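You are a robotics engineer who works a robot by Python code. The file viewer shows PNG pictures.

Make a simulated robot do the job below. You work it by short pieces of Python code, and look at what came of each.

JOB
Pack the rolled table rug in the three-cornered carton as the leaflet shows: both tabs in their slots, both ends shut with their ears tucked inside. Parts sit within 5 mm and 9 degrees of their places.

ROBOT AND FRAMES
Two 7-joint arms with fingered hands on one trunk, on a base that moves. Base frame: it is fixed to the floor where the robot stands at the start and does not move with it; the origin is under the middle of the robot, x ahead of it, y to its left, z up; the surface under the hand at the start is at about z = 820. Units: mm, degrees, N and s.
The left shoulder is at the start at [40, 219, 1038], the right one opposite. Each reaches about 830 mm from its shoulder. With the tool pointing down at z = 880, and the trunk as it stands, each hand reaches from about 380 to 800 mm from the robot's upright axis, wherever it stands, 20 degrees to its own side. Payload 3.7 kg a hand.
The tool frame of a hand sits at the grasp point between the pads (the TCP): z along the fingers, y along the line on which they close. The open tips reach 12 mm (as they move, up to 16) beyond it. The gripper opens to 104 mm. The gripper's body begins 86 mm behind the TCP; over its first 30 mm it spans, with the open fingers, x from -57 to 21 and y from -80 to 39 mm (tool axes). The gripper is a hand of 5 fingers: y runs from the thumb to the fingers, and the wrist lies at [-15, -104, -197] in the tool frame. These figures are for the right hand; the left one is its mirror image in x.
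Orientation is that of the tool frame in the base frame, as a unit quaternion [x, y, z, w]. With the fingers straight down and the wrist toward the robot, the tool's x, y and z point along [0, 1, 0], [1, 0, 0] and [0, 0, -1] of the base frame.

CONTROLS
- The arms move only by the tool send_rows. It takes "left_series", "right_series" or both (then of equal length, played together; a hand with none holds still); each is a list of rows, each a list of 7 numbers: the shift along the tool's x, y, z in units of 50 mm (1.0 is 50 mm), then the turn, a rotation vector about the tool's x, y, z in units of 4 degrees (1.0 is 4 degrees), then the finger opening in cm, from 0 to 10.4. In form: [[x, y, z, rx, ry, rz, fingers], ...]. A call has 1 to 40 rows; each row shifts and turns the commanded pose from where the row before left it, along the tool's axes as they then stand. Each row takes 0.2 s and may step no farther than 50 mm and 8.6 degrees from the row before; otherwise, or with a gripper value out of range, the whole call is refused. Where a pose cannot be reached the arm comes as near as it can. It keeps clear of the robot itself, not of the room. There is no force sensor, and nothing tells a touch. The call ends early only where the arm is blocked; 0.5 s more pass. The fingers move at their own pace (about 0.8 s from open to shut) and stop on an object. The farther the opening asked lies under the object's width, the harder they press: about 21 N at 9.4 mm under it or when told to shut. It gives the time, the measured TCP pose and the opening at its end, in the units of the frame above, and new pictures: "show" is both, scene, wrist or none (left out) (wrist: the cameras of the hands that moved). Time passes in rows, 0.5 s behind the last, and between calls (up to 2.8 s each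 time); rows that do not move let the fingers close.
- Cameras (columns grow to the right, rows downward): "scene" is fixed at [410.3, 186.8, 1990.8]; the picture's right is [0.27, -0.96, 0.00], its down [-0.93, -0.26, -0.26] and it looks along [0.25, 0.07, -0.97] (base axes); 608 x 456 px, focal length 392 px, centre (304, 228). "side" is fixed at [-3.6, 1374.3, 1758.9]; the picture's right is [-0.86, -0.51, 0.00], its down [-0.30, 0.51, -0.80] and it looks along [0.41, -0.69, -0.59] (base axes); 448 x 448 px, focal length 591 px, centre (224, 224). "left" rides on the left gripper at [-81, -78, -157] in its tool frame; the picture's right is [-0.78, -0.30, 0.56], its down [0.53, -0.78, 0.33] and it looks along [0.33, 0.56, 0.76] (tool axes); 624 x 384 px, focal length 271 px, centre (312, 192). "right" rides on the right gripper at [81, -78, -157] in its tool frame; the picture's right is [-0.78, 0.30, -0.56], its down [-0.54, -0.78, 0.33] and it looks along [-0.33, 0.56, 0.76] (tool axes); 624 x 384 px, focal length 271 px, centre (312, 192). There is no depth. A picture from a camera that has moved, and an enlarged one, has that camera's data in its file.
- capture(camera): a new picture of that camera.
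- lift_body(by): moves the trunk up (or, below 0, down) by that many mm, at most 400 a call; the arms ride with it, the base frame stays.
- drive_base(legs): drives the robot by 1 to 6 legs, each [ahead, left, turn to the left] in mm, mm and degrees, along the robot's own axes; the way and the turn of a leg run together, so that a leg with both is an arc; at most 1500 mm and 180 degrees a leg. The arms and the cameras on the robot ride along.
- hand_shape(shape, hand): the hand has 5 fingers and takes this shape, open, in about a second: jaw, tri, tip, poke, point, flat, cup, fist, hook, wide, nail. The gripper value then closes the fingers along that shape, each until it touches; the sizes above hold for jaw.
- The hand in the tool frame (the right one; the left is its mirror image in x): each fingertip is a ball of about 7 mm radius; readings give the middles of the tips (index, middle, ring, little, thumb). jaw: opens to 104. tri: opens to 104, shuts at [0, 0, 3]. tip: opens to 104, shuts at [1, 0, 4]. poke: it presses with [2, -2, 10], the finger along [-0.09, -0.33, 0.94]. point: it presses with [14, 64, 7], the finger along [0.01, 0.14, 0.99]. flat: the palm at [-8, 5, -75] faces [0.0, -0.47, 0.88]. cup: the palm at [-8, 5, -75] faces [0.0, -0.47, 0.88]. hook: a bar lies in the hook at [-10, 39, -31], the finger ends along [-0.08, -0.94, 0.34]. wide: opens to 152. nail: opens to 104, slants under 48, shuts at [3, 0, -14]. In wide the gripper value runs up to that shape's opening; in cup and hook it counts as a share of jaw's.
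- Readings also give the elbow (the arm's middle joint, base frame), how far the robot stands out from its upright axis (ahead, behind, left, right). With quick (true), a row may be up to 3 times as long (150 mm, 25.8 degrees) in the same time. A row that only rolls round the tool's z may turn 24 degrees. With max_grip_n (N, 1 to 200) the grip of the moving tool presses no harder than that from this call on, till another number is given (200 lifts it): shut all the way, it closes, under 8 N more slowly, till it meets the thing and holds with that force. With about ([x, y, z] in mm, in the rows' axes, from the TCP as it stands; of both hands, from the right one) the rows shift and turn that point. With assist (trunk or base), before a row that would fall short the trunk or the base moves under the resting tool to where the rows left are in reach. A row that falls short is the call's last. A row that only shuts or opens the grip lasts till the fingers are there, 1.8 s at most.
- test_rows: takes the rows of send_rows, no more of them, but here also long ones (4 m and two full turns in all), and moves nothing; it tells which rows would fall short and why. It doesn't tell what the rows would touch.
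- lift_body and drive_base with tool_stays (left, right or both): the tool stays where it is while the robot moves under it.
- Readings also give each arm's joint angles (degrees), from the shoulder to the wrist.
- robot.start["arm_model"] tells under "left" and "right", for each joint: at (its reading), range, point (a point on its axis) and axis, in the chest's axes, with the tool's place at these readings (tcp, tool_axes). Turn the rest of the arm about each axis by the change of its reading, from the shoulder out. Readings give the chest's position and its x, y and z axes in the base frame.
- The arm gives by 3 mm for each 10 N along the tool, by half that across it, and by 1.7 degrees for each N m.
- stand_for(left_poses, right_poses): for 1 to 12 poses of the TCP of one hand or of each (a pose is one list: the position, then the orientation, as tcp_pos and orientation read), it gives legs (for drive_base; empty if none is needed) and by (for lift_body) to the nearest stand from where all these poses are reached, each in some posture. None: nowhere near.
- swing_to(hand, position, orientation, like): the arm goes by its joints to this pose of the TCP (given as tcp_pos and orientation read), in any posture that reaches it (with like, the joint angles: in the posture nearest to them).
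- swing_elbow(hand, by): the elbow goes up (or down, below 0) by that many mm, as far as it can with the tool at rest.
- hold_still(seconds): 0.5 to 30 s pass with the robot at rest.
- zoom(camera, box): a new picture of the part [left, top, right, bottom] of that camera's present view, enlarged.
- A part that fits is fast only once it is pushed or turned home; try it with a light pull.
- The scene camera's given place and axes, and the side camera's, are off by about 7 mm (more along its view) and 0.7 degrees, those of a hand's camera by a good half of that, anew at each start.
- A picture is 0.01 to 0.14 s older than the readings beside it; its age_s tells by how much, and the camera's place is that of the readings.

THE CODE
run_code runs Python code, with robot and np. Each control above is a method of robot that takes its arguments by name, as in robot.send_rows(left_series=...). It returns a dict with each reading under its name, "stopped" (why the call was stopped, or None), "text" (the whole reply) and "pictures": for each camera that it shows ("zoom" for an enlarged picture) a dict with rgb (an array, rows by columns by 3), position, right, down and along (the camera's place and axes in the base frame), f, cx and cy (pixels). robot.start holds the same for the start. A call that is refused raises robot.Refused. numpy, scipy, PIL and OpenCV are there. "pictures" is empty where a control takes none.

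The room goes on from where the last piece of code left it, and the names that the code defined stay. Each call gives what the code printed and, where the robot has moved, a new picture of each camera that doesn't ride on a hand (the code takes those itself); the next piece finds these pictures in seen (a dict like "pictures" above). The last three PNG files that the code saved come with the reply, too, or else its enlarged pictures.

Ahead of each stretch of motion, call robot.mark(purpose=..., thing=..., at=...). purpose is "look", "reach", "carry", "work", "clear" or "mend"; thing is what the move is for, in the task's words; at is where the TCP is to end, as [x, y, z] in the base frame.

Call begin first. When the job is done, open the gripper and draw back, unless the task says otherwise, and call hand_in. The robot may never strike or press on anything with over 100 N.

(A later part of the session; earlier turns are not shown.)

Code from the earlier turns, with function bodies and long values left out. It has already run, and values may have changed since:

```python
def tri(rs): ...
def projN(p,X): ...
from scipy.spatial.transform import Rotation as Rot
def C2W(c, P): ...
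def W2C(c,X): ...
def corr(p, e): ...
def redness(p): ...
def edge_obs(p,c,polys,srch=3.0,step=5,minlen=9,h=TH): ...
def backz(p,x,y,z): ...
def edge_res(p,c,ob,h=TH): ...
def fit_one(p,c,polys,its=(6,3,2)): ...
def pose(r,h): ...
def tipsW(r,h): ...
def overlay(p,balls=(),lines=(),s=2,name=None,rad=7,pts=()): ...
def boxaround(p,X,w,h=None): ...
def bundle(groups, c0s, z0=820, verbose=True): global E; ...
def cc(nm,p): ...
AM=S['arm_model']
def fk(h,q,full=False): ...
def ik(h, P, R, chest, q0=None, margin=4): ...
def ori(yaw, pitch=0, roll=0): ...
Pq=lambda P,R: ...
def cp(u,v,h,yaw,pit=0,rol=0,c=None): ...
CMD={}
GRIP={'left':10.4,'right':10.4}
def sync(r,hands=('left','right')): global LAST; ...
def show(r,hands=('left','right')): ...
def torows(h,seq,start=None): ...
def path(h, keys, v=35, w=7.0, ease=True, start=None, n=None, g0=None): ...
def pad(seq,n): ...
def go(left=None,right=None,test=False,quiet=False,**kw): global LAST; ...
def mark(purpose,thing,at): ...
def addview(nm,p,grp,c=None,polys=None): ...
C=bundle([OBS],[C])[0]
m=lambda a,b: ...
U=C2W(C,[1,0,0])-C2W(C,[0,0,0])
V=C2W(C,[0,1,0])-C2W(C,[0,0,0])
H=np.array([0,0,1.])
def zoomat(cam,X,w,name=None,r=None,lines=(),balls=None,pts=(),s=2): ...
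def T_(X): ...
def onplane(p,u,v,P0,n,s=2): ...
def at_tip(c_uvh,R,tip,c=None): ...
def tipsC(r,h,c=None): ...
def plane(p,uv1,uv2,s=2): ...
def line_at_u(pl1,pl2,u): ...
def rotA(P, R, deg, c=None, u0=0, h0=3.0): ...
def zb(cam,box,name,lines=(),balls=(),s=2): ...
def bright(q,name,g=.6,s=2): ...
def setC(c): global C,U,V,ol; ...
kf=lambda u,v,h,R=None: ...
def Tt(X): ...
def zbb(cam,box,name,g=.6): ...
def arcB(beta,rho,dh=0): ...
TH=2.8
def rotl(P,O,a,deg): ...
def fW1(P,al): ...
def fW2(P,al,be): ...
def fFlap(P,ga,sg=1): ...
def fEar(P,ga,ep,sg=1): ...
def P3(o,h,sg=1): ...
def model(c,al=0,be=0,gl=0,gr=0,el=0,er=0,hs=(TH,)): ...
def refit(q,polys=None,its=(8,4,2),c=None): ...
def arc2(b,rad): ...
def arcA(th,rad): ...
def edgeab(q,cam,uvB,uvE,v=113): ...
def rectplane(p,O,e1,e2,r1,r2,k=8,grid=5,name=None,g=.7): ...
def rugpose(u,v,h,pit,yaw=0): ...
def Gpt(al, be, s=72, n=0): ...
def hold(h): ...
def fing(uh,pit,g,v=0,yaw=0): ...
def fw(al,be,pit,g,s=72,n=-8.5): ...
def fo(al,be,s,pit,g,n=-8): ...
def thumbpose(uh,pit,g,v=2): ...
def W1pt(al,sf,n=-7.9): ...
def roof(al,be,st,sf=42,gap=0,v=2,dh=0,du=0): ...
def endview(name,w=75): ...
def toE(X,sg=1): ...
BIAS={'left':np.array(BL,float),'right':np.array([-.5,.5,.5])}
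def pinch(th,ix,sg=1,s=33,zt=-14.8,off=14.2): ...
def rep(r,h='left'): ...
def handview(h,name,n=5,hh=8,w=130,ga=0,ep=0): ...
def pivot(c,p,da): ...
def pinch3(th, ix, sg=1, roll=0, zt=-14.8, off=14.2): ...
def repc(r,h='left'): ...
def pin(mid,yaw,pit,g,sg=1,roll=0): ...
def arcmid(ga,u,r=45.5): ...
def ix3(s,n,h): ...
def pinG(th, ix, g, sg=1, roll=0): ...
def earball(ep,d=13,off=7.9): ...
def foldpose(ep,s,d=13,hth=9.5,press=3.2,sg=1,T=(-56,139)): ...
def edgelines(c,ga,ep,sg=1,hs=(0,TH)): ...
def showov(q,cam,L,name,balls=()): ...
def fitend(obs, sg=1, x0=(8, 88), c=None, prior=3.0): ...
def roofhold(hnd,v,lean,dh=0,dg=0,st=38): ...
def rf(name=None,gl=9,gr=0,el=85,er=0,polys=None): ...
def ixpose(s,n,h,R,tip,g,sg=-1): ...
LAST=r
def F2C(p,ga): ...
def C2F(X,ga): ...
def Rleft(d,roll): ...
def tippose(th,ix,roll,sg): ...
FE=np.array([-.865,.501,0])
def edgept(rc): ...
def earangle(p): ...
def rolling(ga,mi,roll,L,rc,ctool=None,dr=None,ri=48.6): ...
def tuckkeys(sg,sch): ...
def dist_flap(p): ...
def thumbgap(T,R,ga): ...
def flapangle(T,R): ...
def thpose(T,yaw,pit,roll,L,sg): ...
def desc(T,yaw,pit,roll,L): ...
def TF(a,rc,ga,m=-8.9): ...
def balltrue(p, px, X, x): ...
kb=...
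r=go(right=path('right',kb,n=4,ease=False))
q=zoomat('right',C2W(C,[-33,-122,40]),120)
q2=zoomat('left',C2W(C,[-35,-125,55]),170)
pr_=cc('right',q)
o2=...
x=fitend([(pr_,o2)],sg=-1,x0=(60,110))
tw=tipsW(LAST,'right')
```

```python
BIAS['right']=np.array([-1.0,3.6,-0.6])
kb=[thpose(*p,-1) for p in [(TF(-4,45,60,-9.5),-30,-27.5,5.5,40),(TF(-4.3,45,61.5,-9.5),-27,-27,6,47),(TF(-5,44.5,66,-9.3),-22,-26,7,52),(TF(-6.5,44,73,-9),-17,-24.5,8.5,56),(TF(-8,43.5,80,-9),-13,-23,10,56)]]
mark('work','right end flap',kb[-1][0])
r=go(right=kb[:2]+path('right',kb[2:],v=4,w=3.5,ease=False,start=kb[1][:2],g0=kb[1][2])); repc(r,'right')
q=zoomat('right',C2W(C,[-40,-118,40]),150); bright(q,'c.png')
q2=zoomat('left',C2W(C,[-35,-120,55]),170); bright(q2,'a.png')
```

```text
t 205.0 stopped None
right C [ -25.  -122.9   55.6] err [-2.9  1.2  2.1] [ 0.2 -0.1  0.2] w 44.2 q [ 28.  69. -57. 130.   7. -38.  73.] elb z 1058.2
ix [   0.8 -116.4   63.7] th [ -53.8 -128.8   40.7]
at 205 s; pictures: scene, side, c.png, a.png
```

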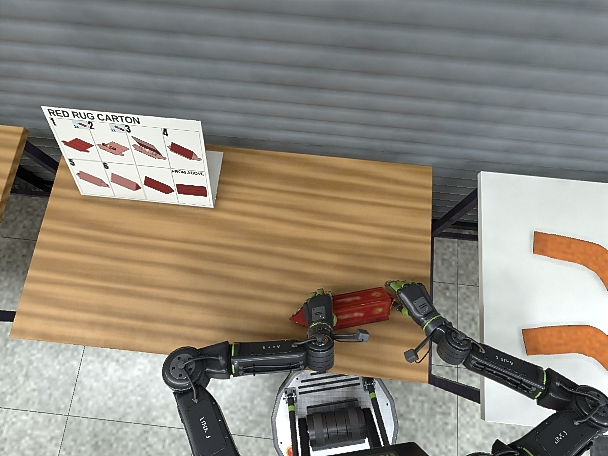

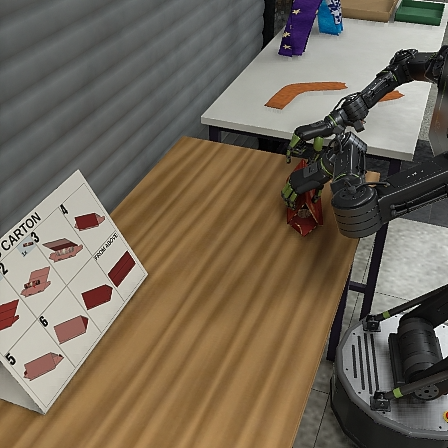

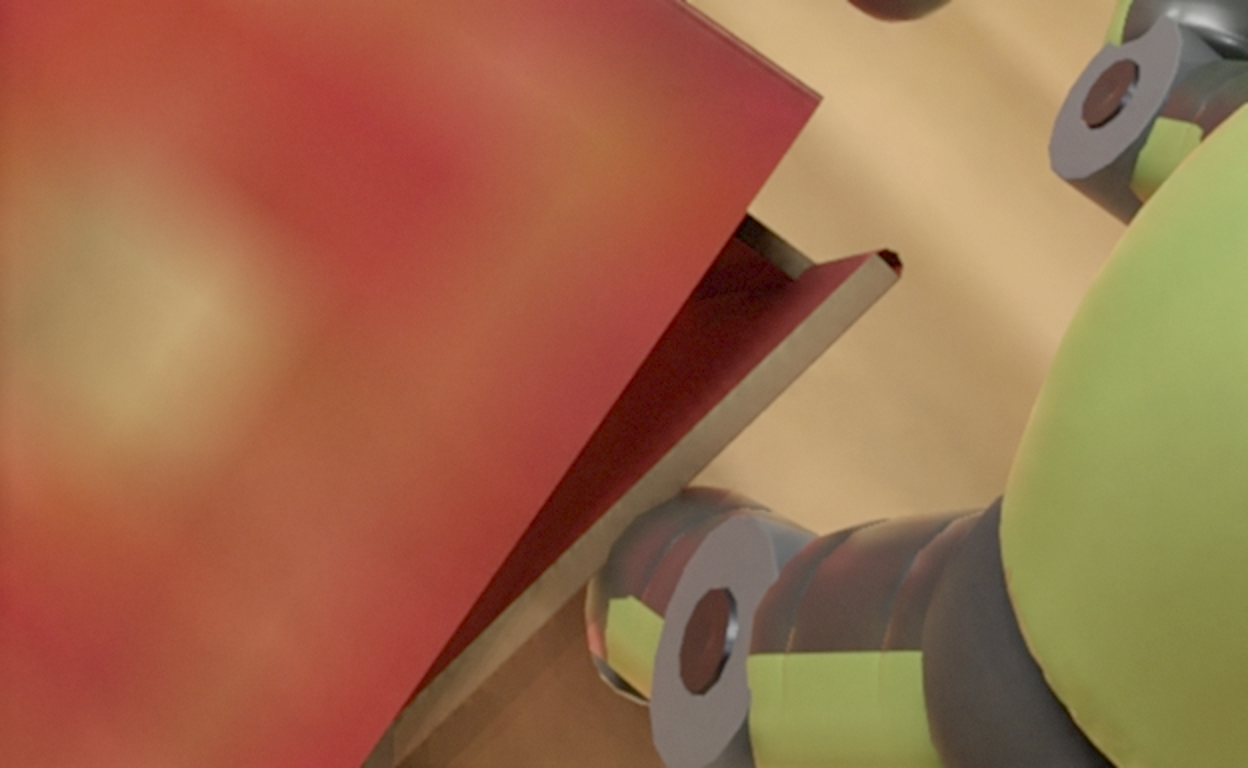

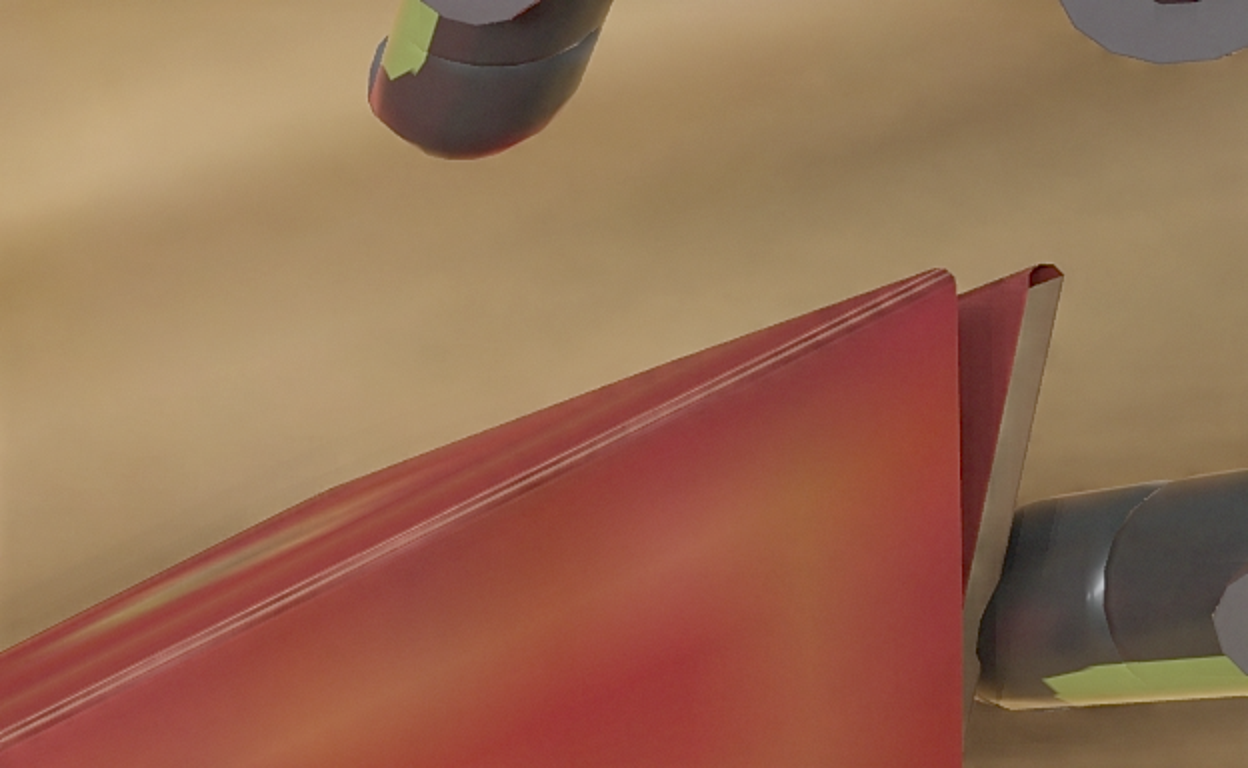

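```python
BIAS['right']=np.array([-4.5,3.6,1.0]); g=GRIP['right']
kb=[thpose(*p,-1) for p in [(TF(-9,43.5,84,-9),-12,-22.5,10.5,56),(TF(-10.5,43,88.5,-9),-11,-22,11,56),(TF(-11,43,93,-9),-10,-22,11,56)]]
mark('work','right end flap',kb[-1][0])
r=go(right=path('right',kb,n=4,ease=False)); repc(r,'right')
q=zoomat('right',C2W(C,[-45,-113,40]),150); bright(q,'c.png')
q2=zoomat('left',C2W(C,[-35,-120,55]),170); bright(q2,'a.png')
```

```text
t 206.3 stopped None
right C [ -17.  -117.5   52.9] err [-0.5  0.1  0.9] [-0.   0.   0.2] w 41.9 q [ 29.  66. -57. 130.   8. -44.  73.] elb z 1045.7
ix [   9.2 -112.3   60.4] th [ -43.2 -121.6   39. ]
at 206 s; pictures: scene, side, c.png, a.png
```

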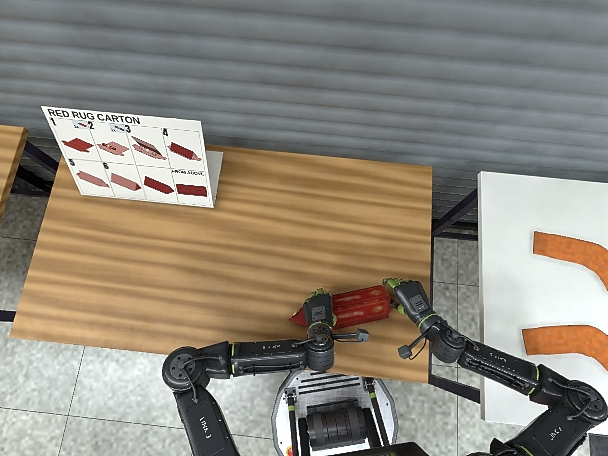

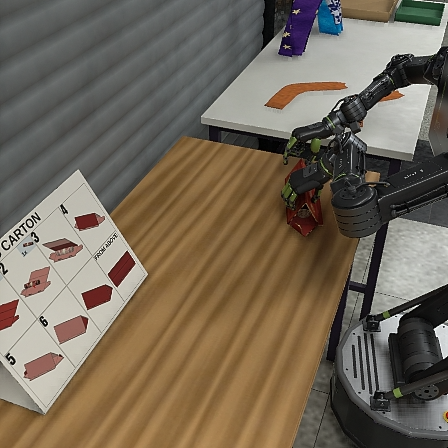

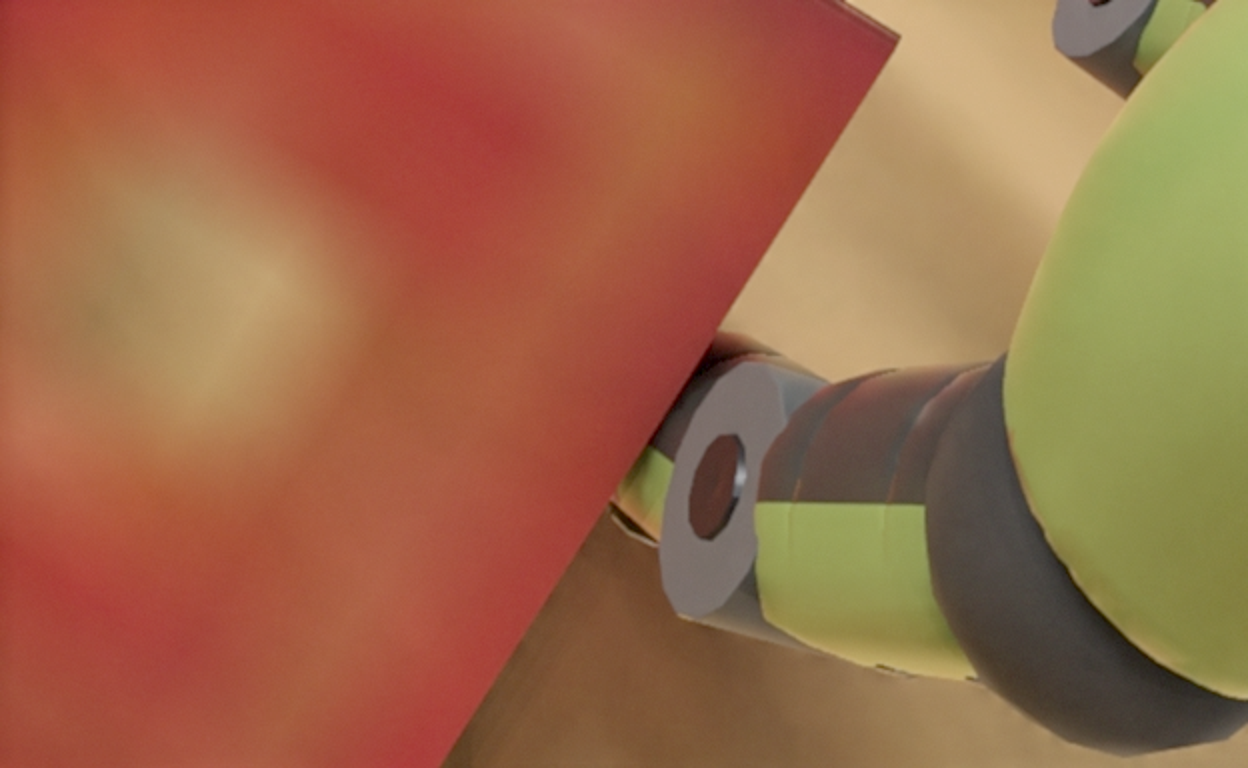

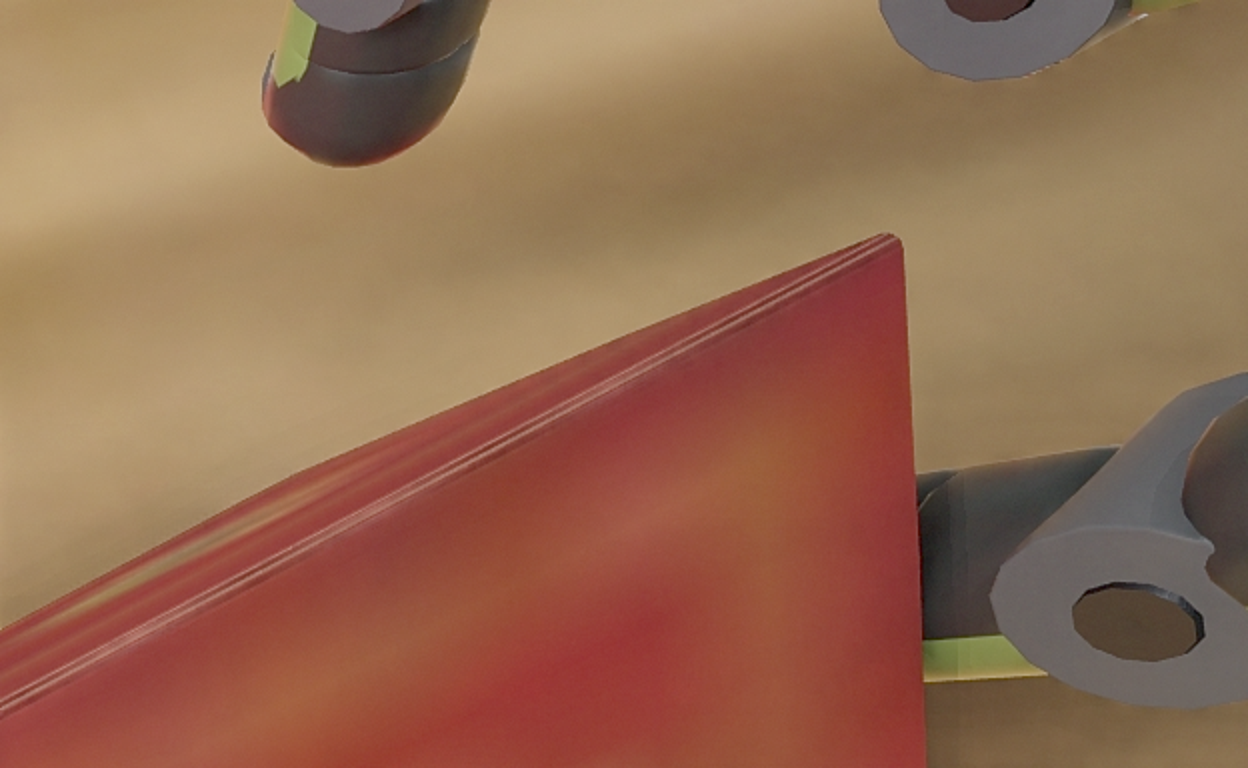

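```python
P,R=CMD['right']; g=GRIP['right']; Phome=P.copy()
mark('clear','right end flap',P-8*V)
r=go(right=path('right',[(P-8*V,R,g)],n=3,ease=False)); repc(r,'right')
q=zoomat('right',C2W(C,[-45,-113,40]),150); bright(q,'c.png')
q2=zoomat('left',C2W(C,[-35,-120,55]),170); bright(q2,'a.png')
```

```text
t 207.4 stopped None
right C [ -16.3 -123.8   54.6] err [-0.6  2.   2.6] [0.  0.  0.1] w 40.0 q [ 29.  67. -57. 130.   8. -42.  73.] elb z 1055.6
ix [   9.9 -118.6   62.1] th [ -42.  -127.    41.1]
at 207 s; pictures: scene, side, c.png, a.png
```

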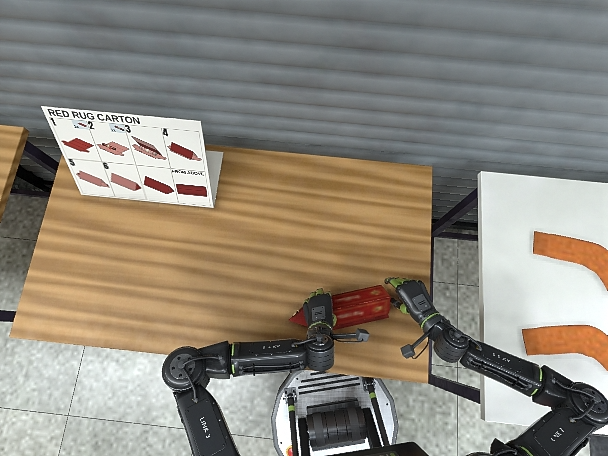

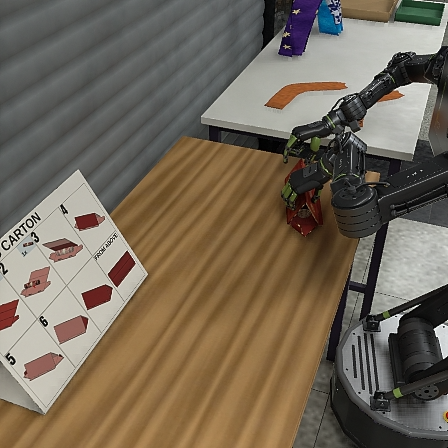

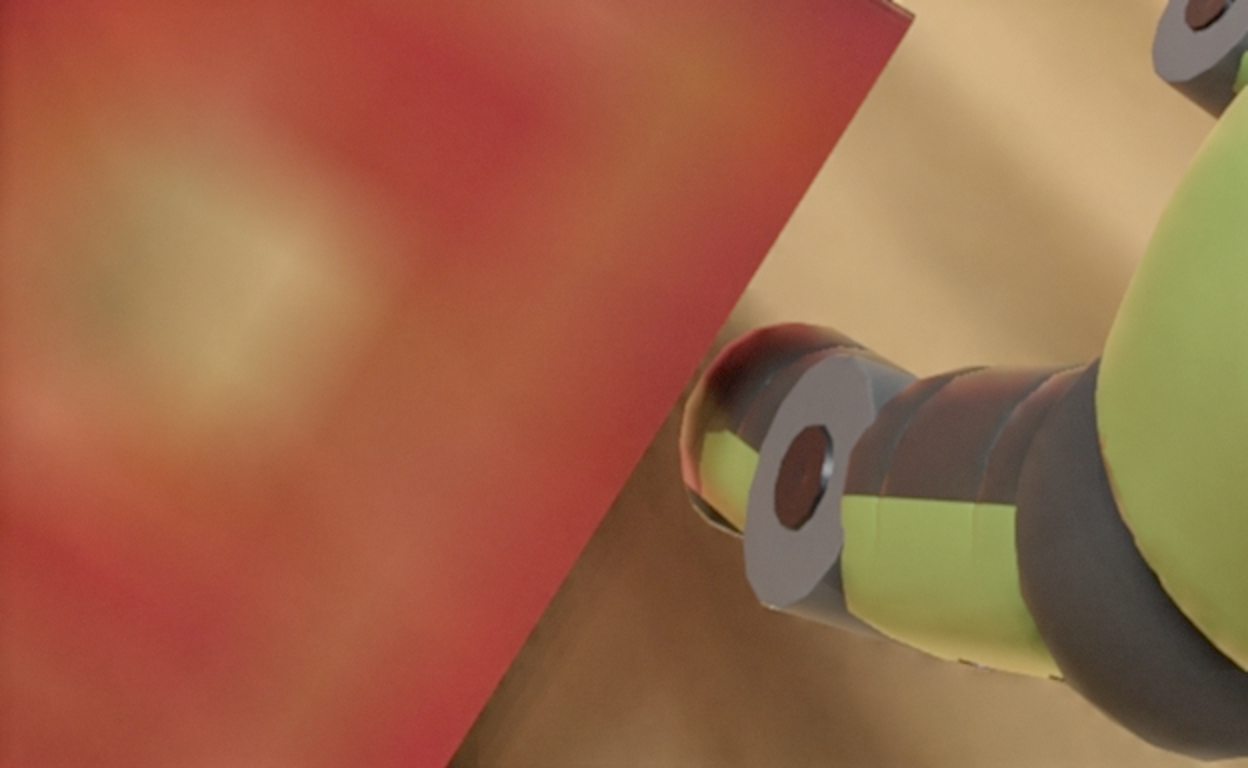

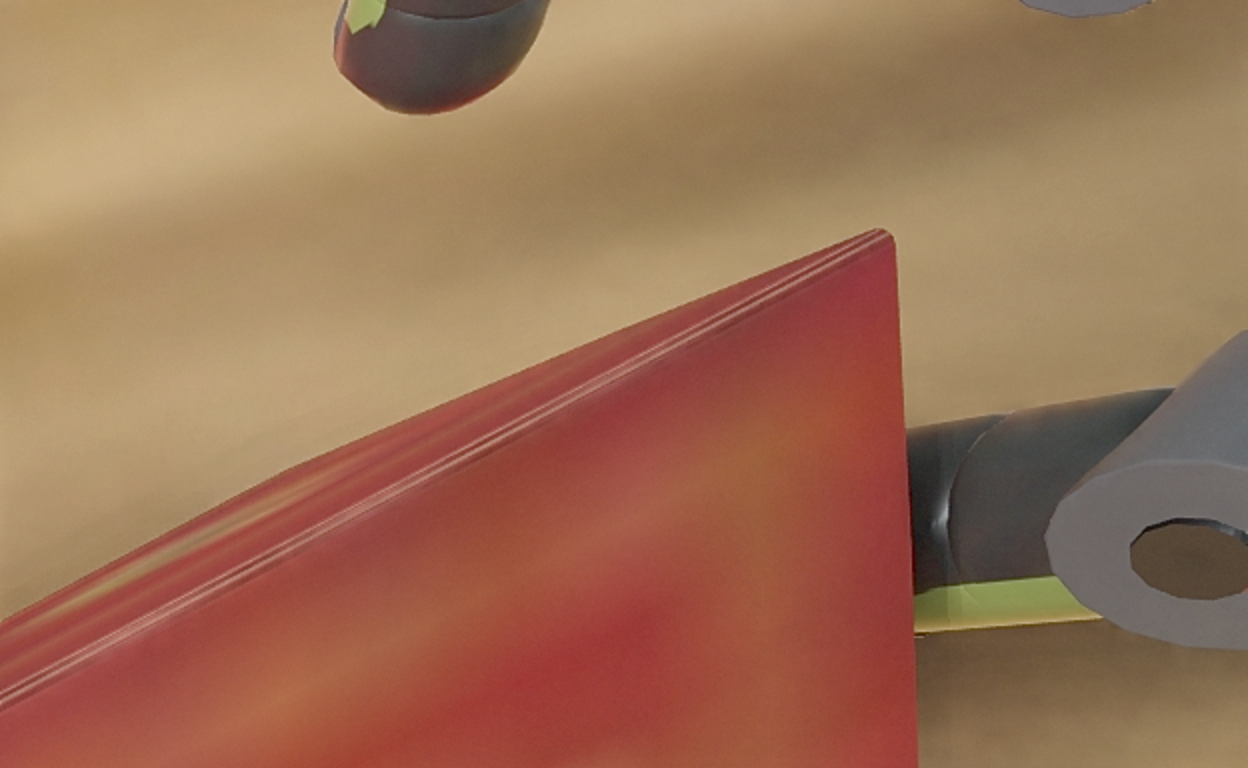

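```python
c2=rf('a.png',gr=90,er=90); setC(c2)
BIAS['left']=np.array([-1.5,-1.5,0.5])
LS=[(9,(-61.0,47.6,-1.0),(-23.4,48.3,-0.4),0),(20,(-60.8,47.5,-3),(-23.4,48.3,-1),2),(30,(-60.1,47.1,-5.2),(-23.3,48.3,0),4),(38,(-58.2,46,-7.5),(-23.4,48.3,1),5),(42,(-54,44.5,-9.2),(-24,48.4,3),5),(45,(-52.3,44,-9.4),(-25,48.6,7.5),5),(47,(-51.2,43.7,-9.4),(-26.6,48.6,11.3),5),(53,(-51,43.6,-9.4),(-26.6,48.6,11.6),5),(59,(-50.8,43.5,-9.4),(-26.6,48.6,11.8),5)]
def lkeys(S): return [tippose(F2C(t,g),F2C(i,g),ro,1) for g,t,i,ro in S]
ch=(109.6,-31.2,1167.6,24.3)
q0=np.array([73,37,-102,119,30,-78,94.])
print(np.array(AM['left']['range']).T)
fin=[thpose(*p,1) for p in [(TF(-5,44.5,66,-9.3),-22,-26,7,52),(TF(-11,43,93,-9),-10,-22,11,56)]]
for a,s in zip(lkeys(LS)+fin,LS+[None]*2):
    q0,e=ik('left',a[0],a[1],ch,q0); print(q0.round(0),round(e,1),'wrist',W2C(C,a[0]+a[1]@[15,-104,-197]).round(0),round(a[2],2))
    if s: d=F2C(s[2],s[0])-F2C(s[1],s[0]); print('      ',flapangle(F2C(s[1],s[0]),Rleft(d,s[3])),np.round(earangle(s[2]),0), 'yaw/pit',np.degrees([np.arctan2(d[1],d[0]),-np.arcsin(d[2]/np.linalg.norm(d))]).round(0))
print(robot.stand_for(left_poses=[list(map(float,np.r_[a[0],Rot.from_matrix(a[1]).as_quat()])) for a in lkeys(LS)[::2]+fin])['text'])
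```

```text
fit [553.69, 106.01, 27.67, 821.69] 40 0.18
[-42.6 110.1   0. ] [ -32.2 -159.7    0. ]
[[ -66.  -23. -147.    2. -164. -115. -172.]
 [ 170.  147.  147.  144.  164.  115.  172.]]
[  73.   37. -102.  125.   28.  -86.  100.] 0.0 wrist [-148.  173.  206.] 2.34
       (np.float64(12.25), 0) [38.  7. 87. -1.] yaw/pit [ 1. -1.]
[  72.   38. -102.  127.   25.  -85.  101.] 0.0 wrist [-156.  180.  209.] 2.33
       (np.float64(21.5), 0) [38.  7. 82. -1.] yaw/pit [ 0. -3.]
[  72.   40. -103.  130.   18.  -83.  102.] 0.0 wrist [-169.  189.  205.] 2.3
       (np.float64(30.5), 0) [38.  7. 90. -1.] yaw/pit [-2. -8.]
[  71.   42. -105.  131.    9.  -81.  102.] 0.0 wrist [-181.  198.  197.] 2.17
       (np.float64(38.5), 1) [38.  7. 98. -1.] yaw/pit [ -6. -13.]
[  68.   44. -108.  133.   -4.  -78.  103.] 0.0 wrist [-197.  210.  178.] 1.84
       (np.float64(43.5), 5) [ 39.   6. 115.  -1.] yaw/pit [-10. -21.]
[  67.   48. -112.  132.  -18.  -70.  104.] 0.0 wrist [-203.  233.  160.] 1.82
       (np.float64(45.75), 5) [ 39.   6. 109.   2.] yaw/pit [-18. -28.]
[  67.   52. -114.  131.  -29.  -58.  106.] 0.0 wrist [-199.  257.  145.] 1.83
       (np.float64(47.25), 5) [ 40.   4. 110.   4.] yaw/pit [-26. -33.]
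[  70.   53. -115.  130.  -24.  -53.  104.] 0.0 wrist [-187.  261.  156.] 1.84
       (np.float64(52.75), 5) [ 40.   4. 109.   5.] yaw/pit [-29. -31.]
[  75.   53. -116.  130.  -19.  -48.  102.] 0.0 wrist [-175.  262.  168.] 1.84
       (np.float64(58.25), 4) [ 40.   4. 109.   5.] yaw/pit [-33. -28.]
[  74.   48. -113.  131.  -11.  -61.  103.] 0.0 wrist [-179.  233.  179.] 3.78
[  73.   41. -108.  130.   -1.  -73.  107.] 0.0 wrist [-176.  196.  190.] 4.18
legs: []
by: 0.0
at 207 s; pictures: scene, side, a.png
```

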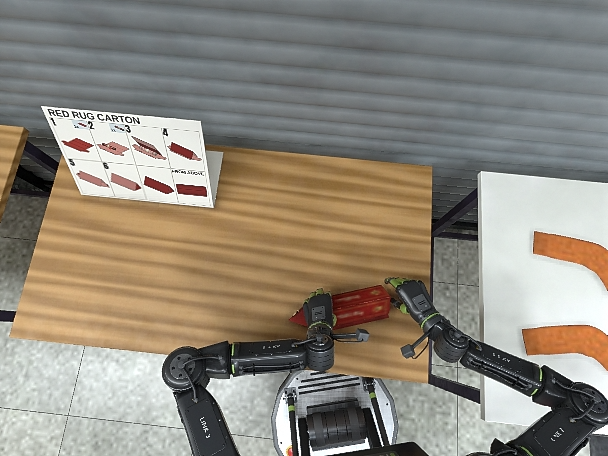

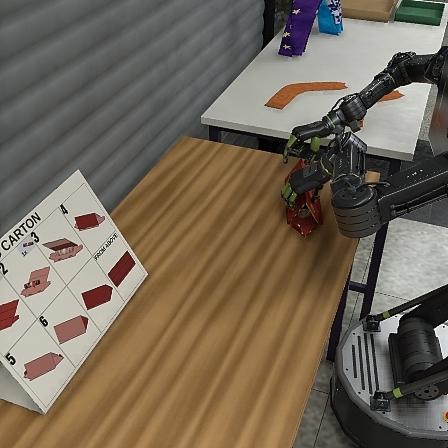

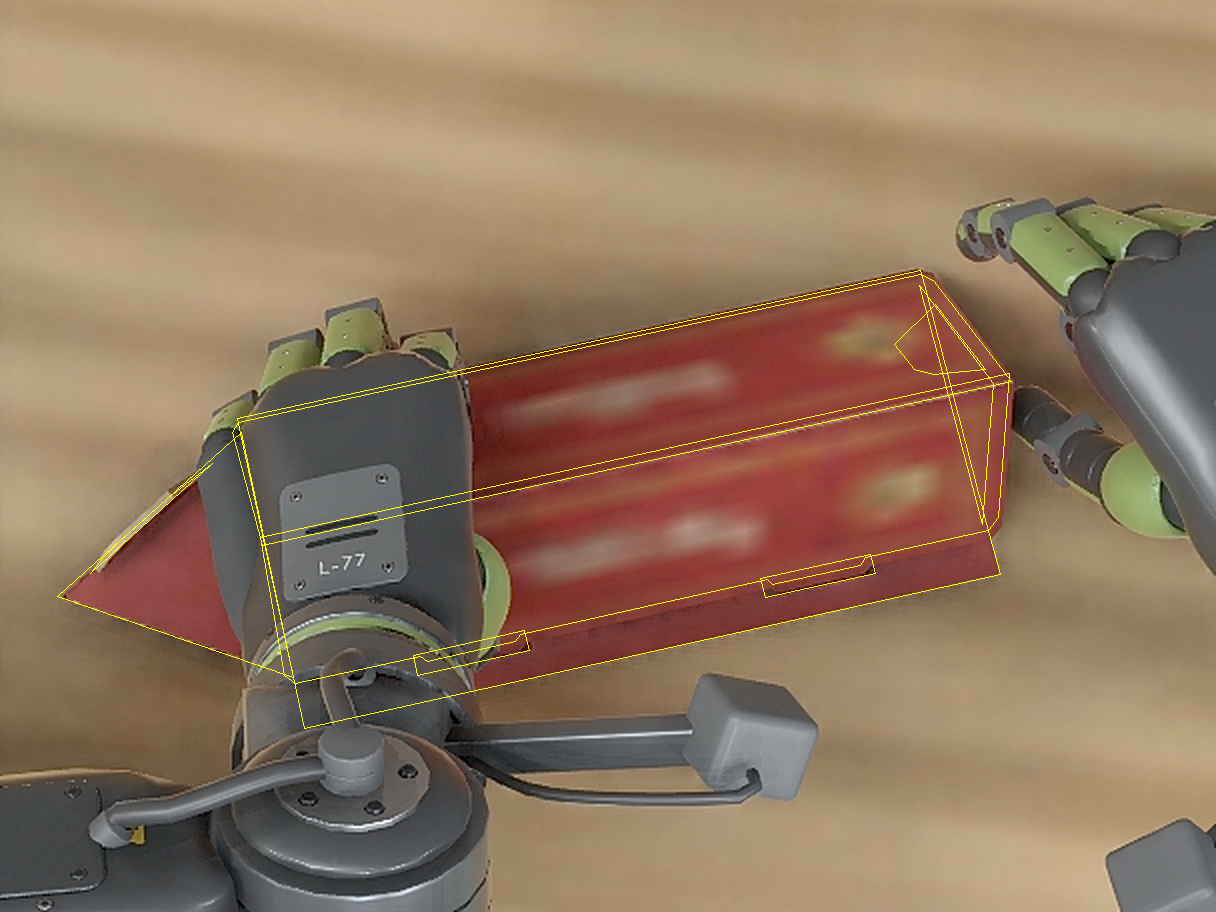

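```python
P0,R0=CMD['right']; Pl,Rl=CMD['left']
kr=[(P0+22*H-8*V-6*U,ori(C[2]+7,-15,11),6.5),(C2W(C,[-38,-118,98]),ori(C[2]+2,-3,12),9.5),(C2W(C,[-42,-66,96]),ori(C[2],3,12),10.4)]
kl=[(Pl+14*H,Rl,6.0),(C2W(C,[-42,85,70]),ori(C[2],2,-8),9.5),(C2W(C,[-42,140,62]),ori(C[2],0,-3),10.4),(C2W(C,[-42,160,42]),ori(C[2],0,0),10.4)]
sl=path('left',kl,v=22); sr=path('right',kr,v=18,w=5)
mark('reach','carton roof (hold) and left end flap',kl[-1][0])
r=go(left=sl,right=sr,max_grip_n=14)
r=robot.hand_shape(shape='jaw',hand='right'); r=robot.hand_shape(shape='tip',hand='left'); LAST=r; GRIP['left']=GRIP['right']=10.4
c2=rf('a.png',gr=90,er=90,polys=[[(-96,100),(-96,-20)],[(-96,-100),(-96,-110.4),(-85,-110.4)],[(-96,100),(-96,110.4),(-82,110.4)]])
q=zoomat('left',C2W(C,[-40,148,12]),150); showov(q,'left',edgelines(c2,9,84,hs=(TH,)),'b.png')
qs=zoomat('side',C2W(C,[-45,130,20]),65); showov(qs,'side',edgelines(c2,9,84,hs=(0,)),'c.png')
```

```text
t 210.4 stopped None
left C [-43.5 157.7  42.7] err [-0.3 -2.7  0.7] [-0.  -0.   0.1] w 95.9 q [ 76.  37. -99. 128.  34. -88.  99.] elb z 1104.1
right C [-41.3 -64.8  97.6] err [0.1 1.4 1.6] [ 0.3  0.3 -0.2] w 93.0 q [ 53.  50. -60. 130.  45. -81.  71.] elb z 1044.7
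fit [553.31, 104.76, 28.16, 821.69] 26 0.05
[-43.9 108.7   0. ] [ -41.5 -161.3    0. ]
at 215 s; pictures: scene, side, a.png, b.png, c.png
```

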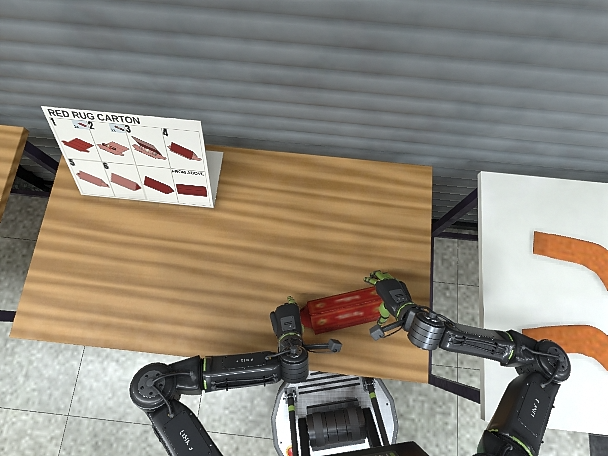

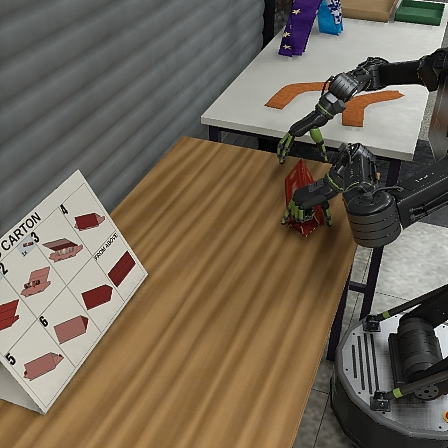

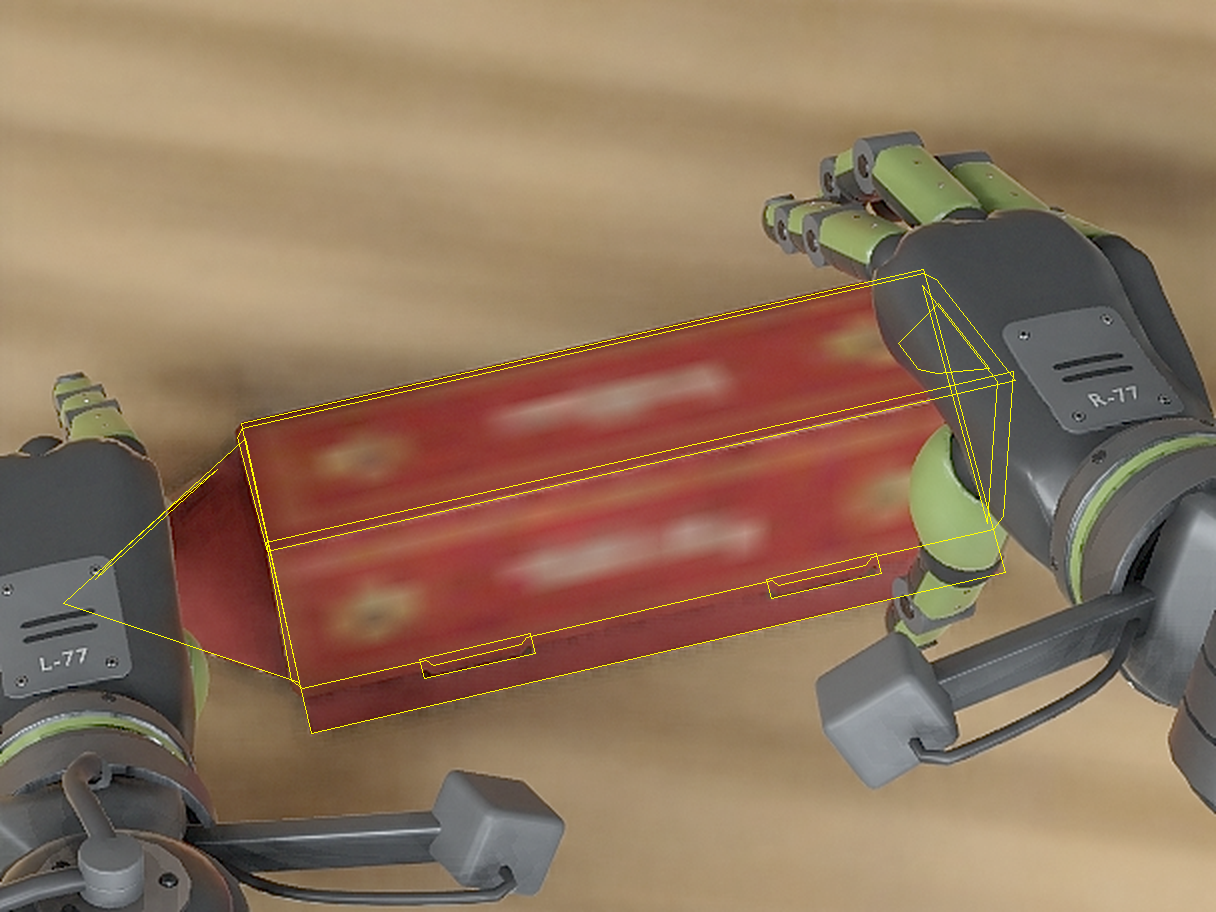

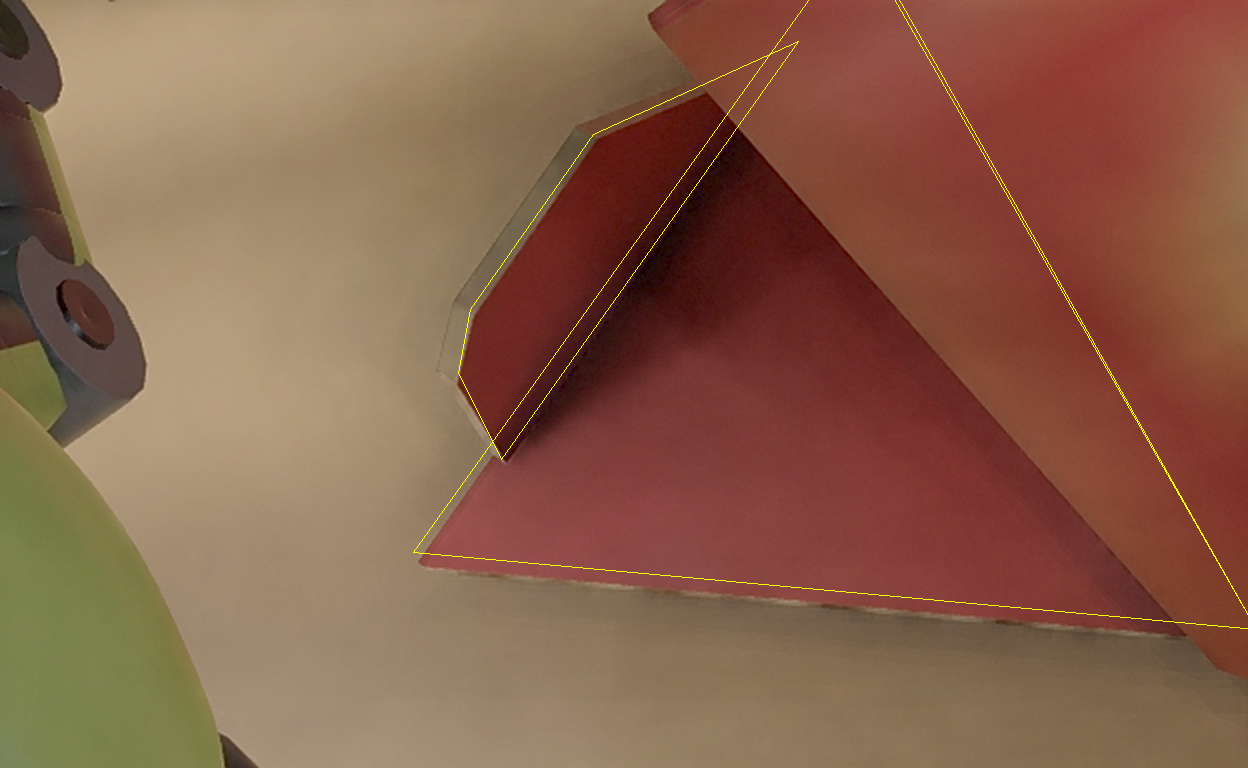

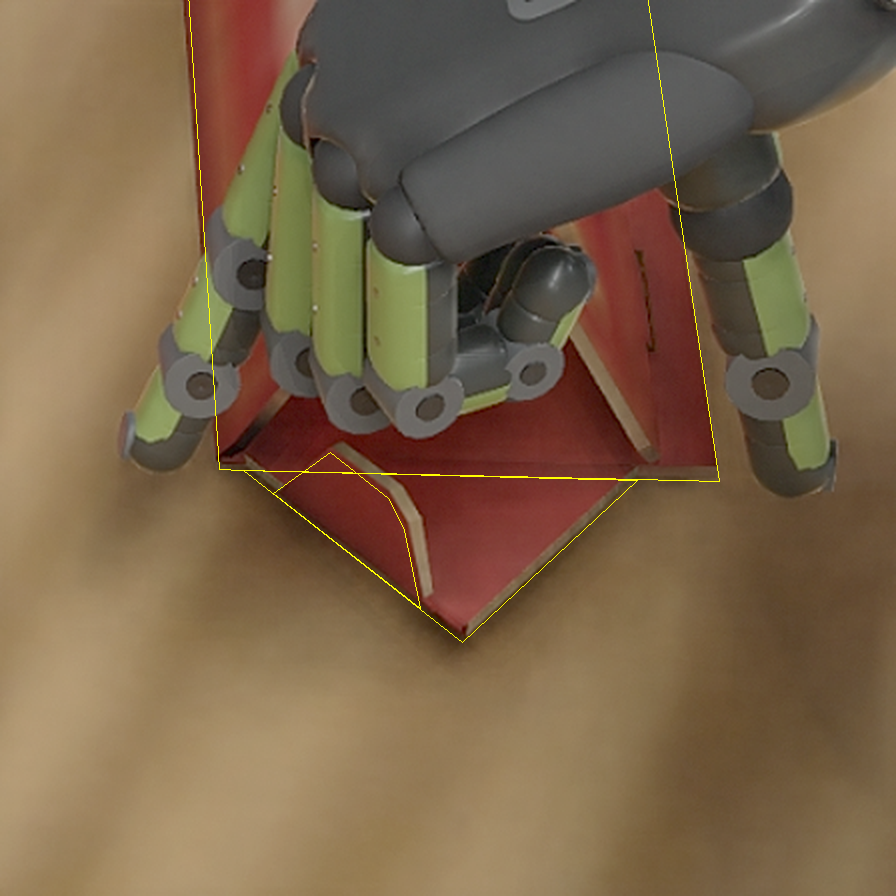

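```python
setC(c2)
q=zoomat('left',C2W(C,[-85,70,3]),110); bright(q,'a.png')
q=zoomat('right',C2W(C,[-85,-55,3]),110); bright(q,'b.png')
qs=zoomat('side',C2W(C,[-80,90,10]),40); rectplane(cc('side',qs),C2W(C,[0,110.4,0]),-U,H,(60,105),(-5,60),k=14,name='c.png')
```

```text
at 219 s; pictures: a.png, b.png, c.png
```

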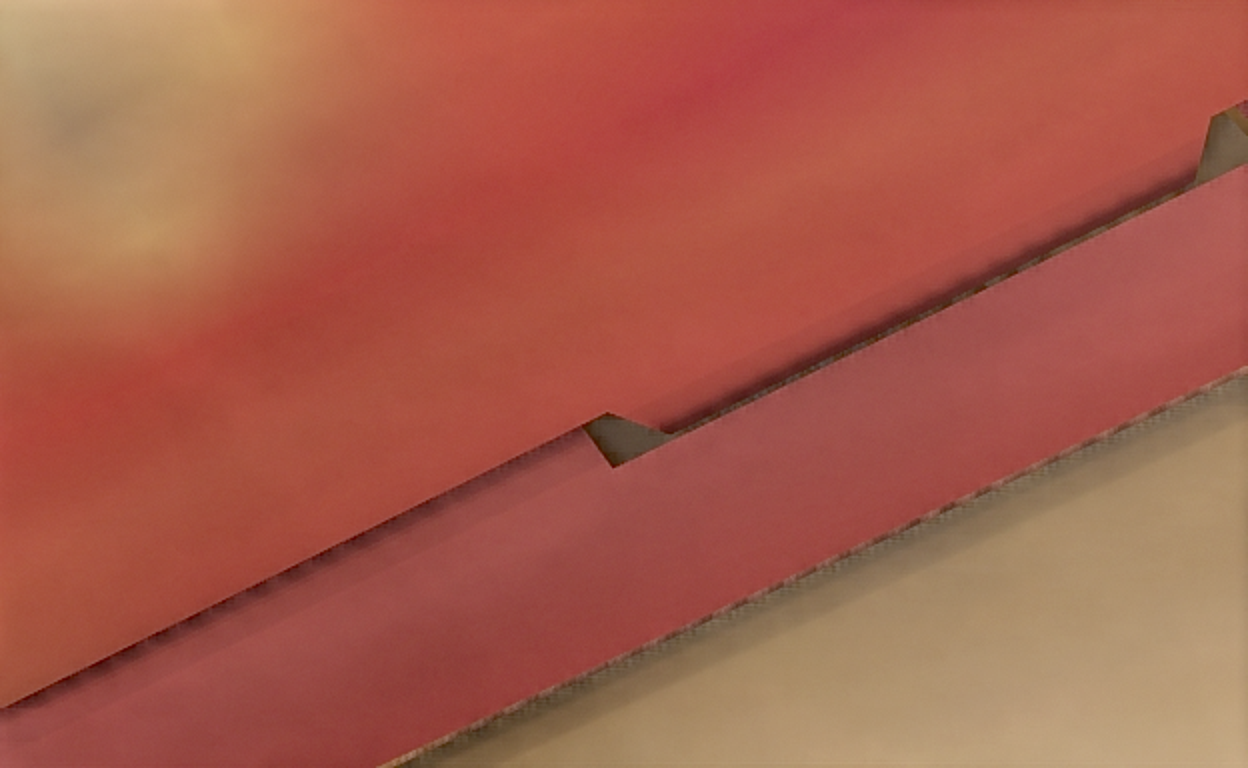

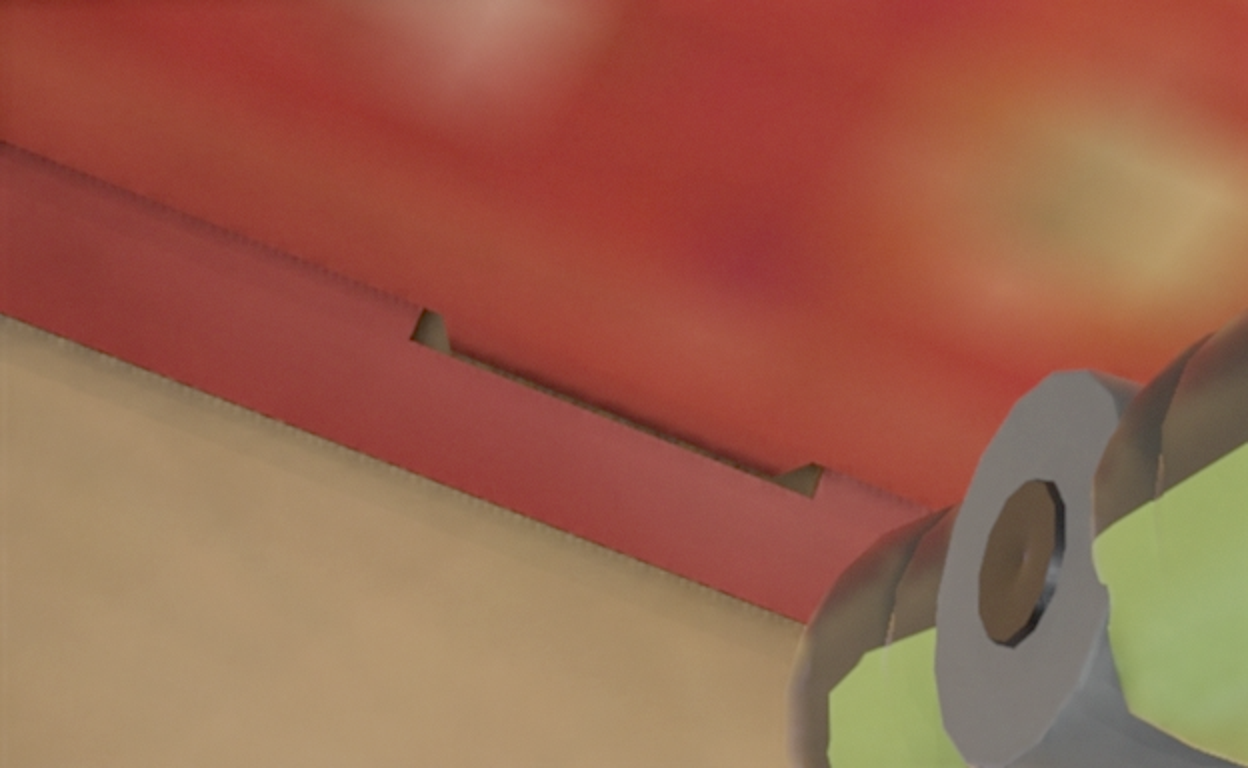

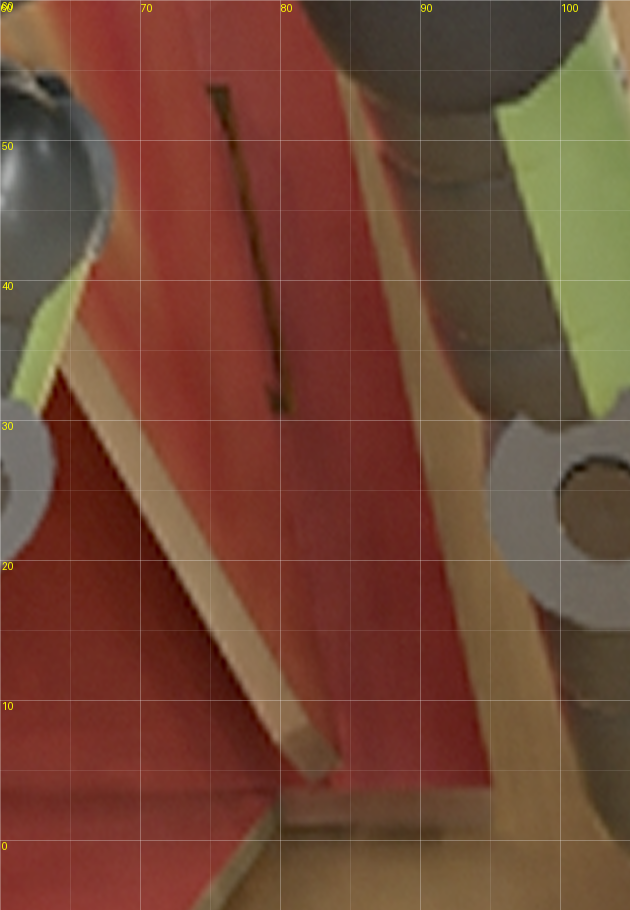

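```python
BIAS['left']=np.array([-1.3,-0.3,0.5]); BIAS['right']=np.array([-1.0,1.5,1.0])
kr=[roofhold('right',-58,12,dh=18,dg=2.0),roofhold('right',-50,12,dh=3,dg=.4),roofhold('right',-50,12,dh=-9.5,dg=-.2)]
sr=path('right',kr[:2],v=14)+path('right',kr[2:],n=3,ease=False,start=kr[1][:2],g0=kr[1][2])
g0,t0,i0,_=LS[0]
pre=tippose(F2C(np.array(t0)+[-5.5,0,0],g0)+[0,0,1.2],F2C(np.array(i0)+[7,0,0],g0)+[0,0,1.2],0,1)
mid_=(pre[0]+12*H+1*V,pre[1],6.0)
mark('reach','left end flap',pre[0])
r=go(left=path('left',[mid_,pre],n=7)+[pre],right=sr,max_grip_n=15); repc(r,'left'); print(tipsC(r,'right'))
q=zoomat('left',C2W(C,[-42,155,12]),150); showov(q,'left',edgelines(C,9,84,hs=(TH,)),'a.png',tipsW(LAST,'left')[[0,4]])
qs=zoomat('side',C2W(C,[-42,150,15]),45); showov(qs,'side',edgelines(C,9,84,hs=(0,)),'c.png',tipsW(LAST,'left')[[0,4]])
```

```text
t 221.1 stopped None
left C [-42.6 157.8  13.2] err [-1.9 -2.   0.8] [-0.1  0.  -0.2] w 34.0 q [  72.   36. -101.  125.   28.  -87.  101.] elb z 1081.1
right C [-40.2 -49.4  45.1] err [-1.1  2.5  7.1] [ 0.5 -0.2 -0.1] w 39.3 q [ 47.  48. -64. 126.  36. -76.  71.] elb z 1019.4
ix [-16.4 157.5  10.3] th [-68.2 158.1   9. ]
[[-16.1 -42.9  41.6]
 [-13.4 -59.5  37.7]
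 [-14.6 -75.2  37.6]
 [-17.1 -92.6  47.4]
 [-69.9 -49.   43.5]]
at 221 s; pictures: scene, side, a.png, c.png
```

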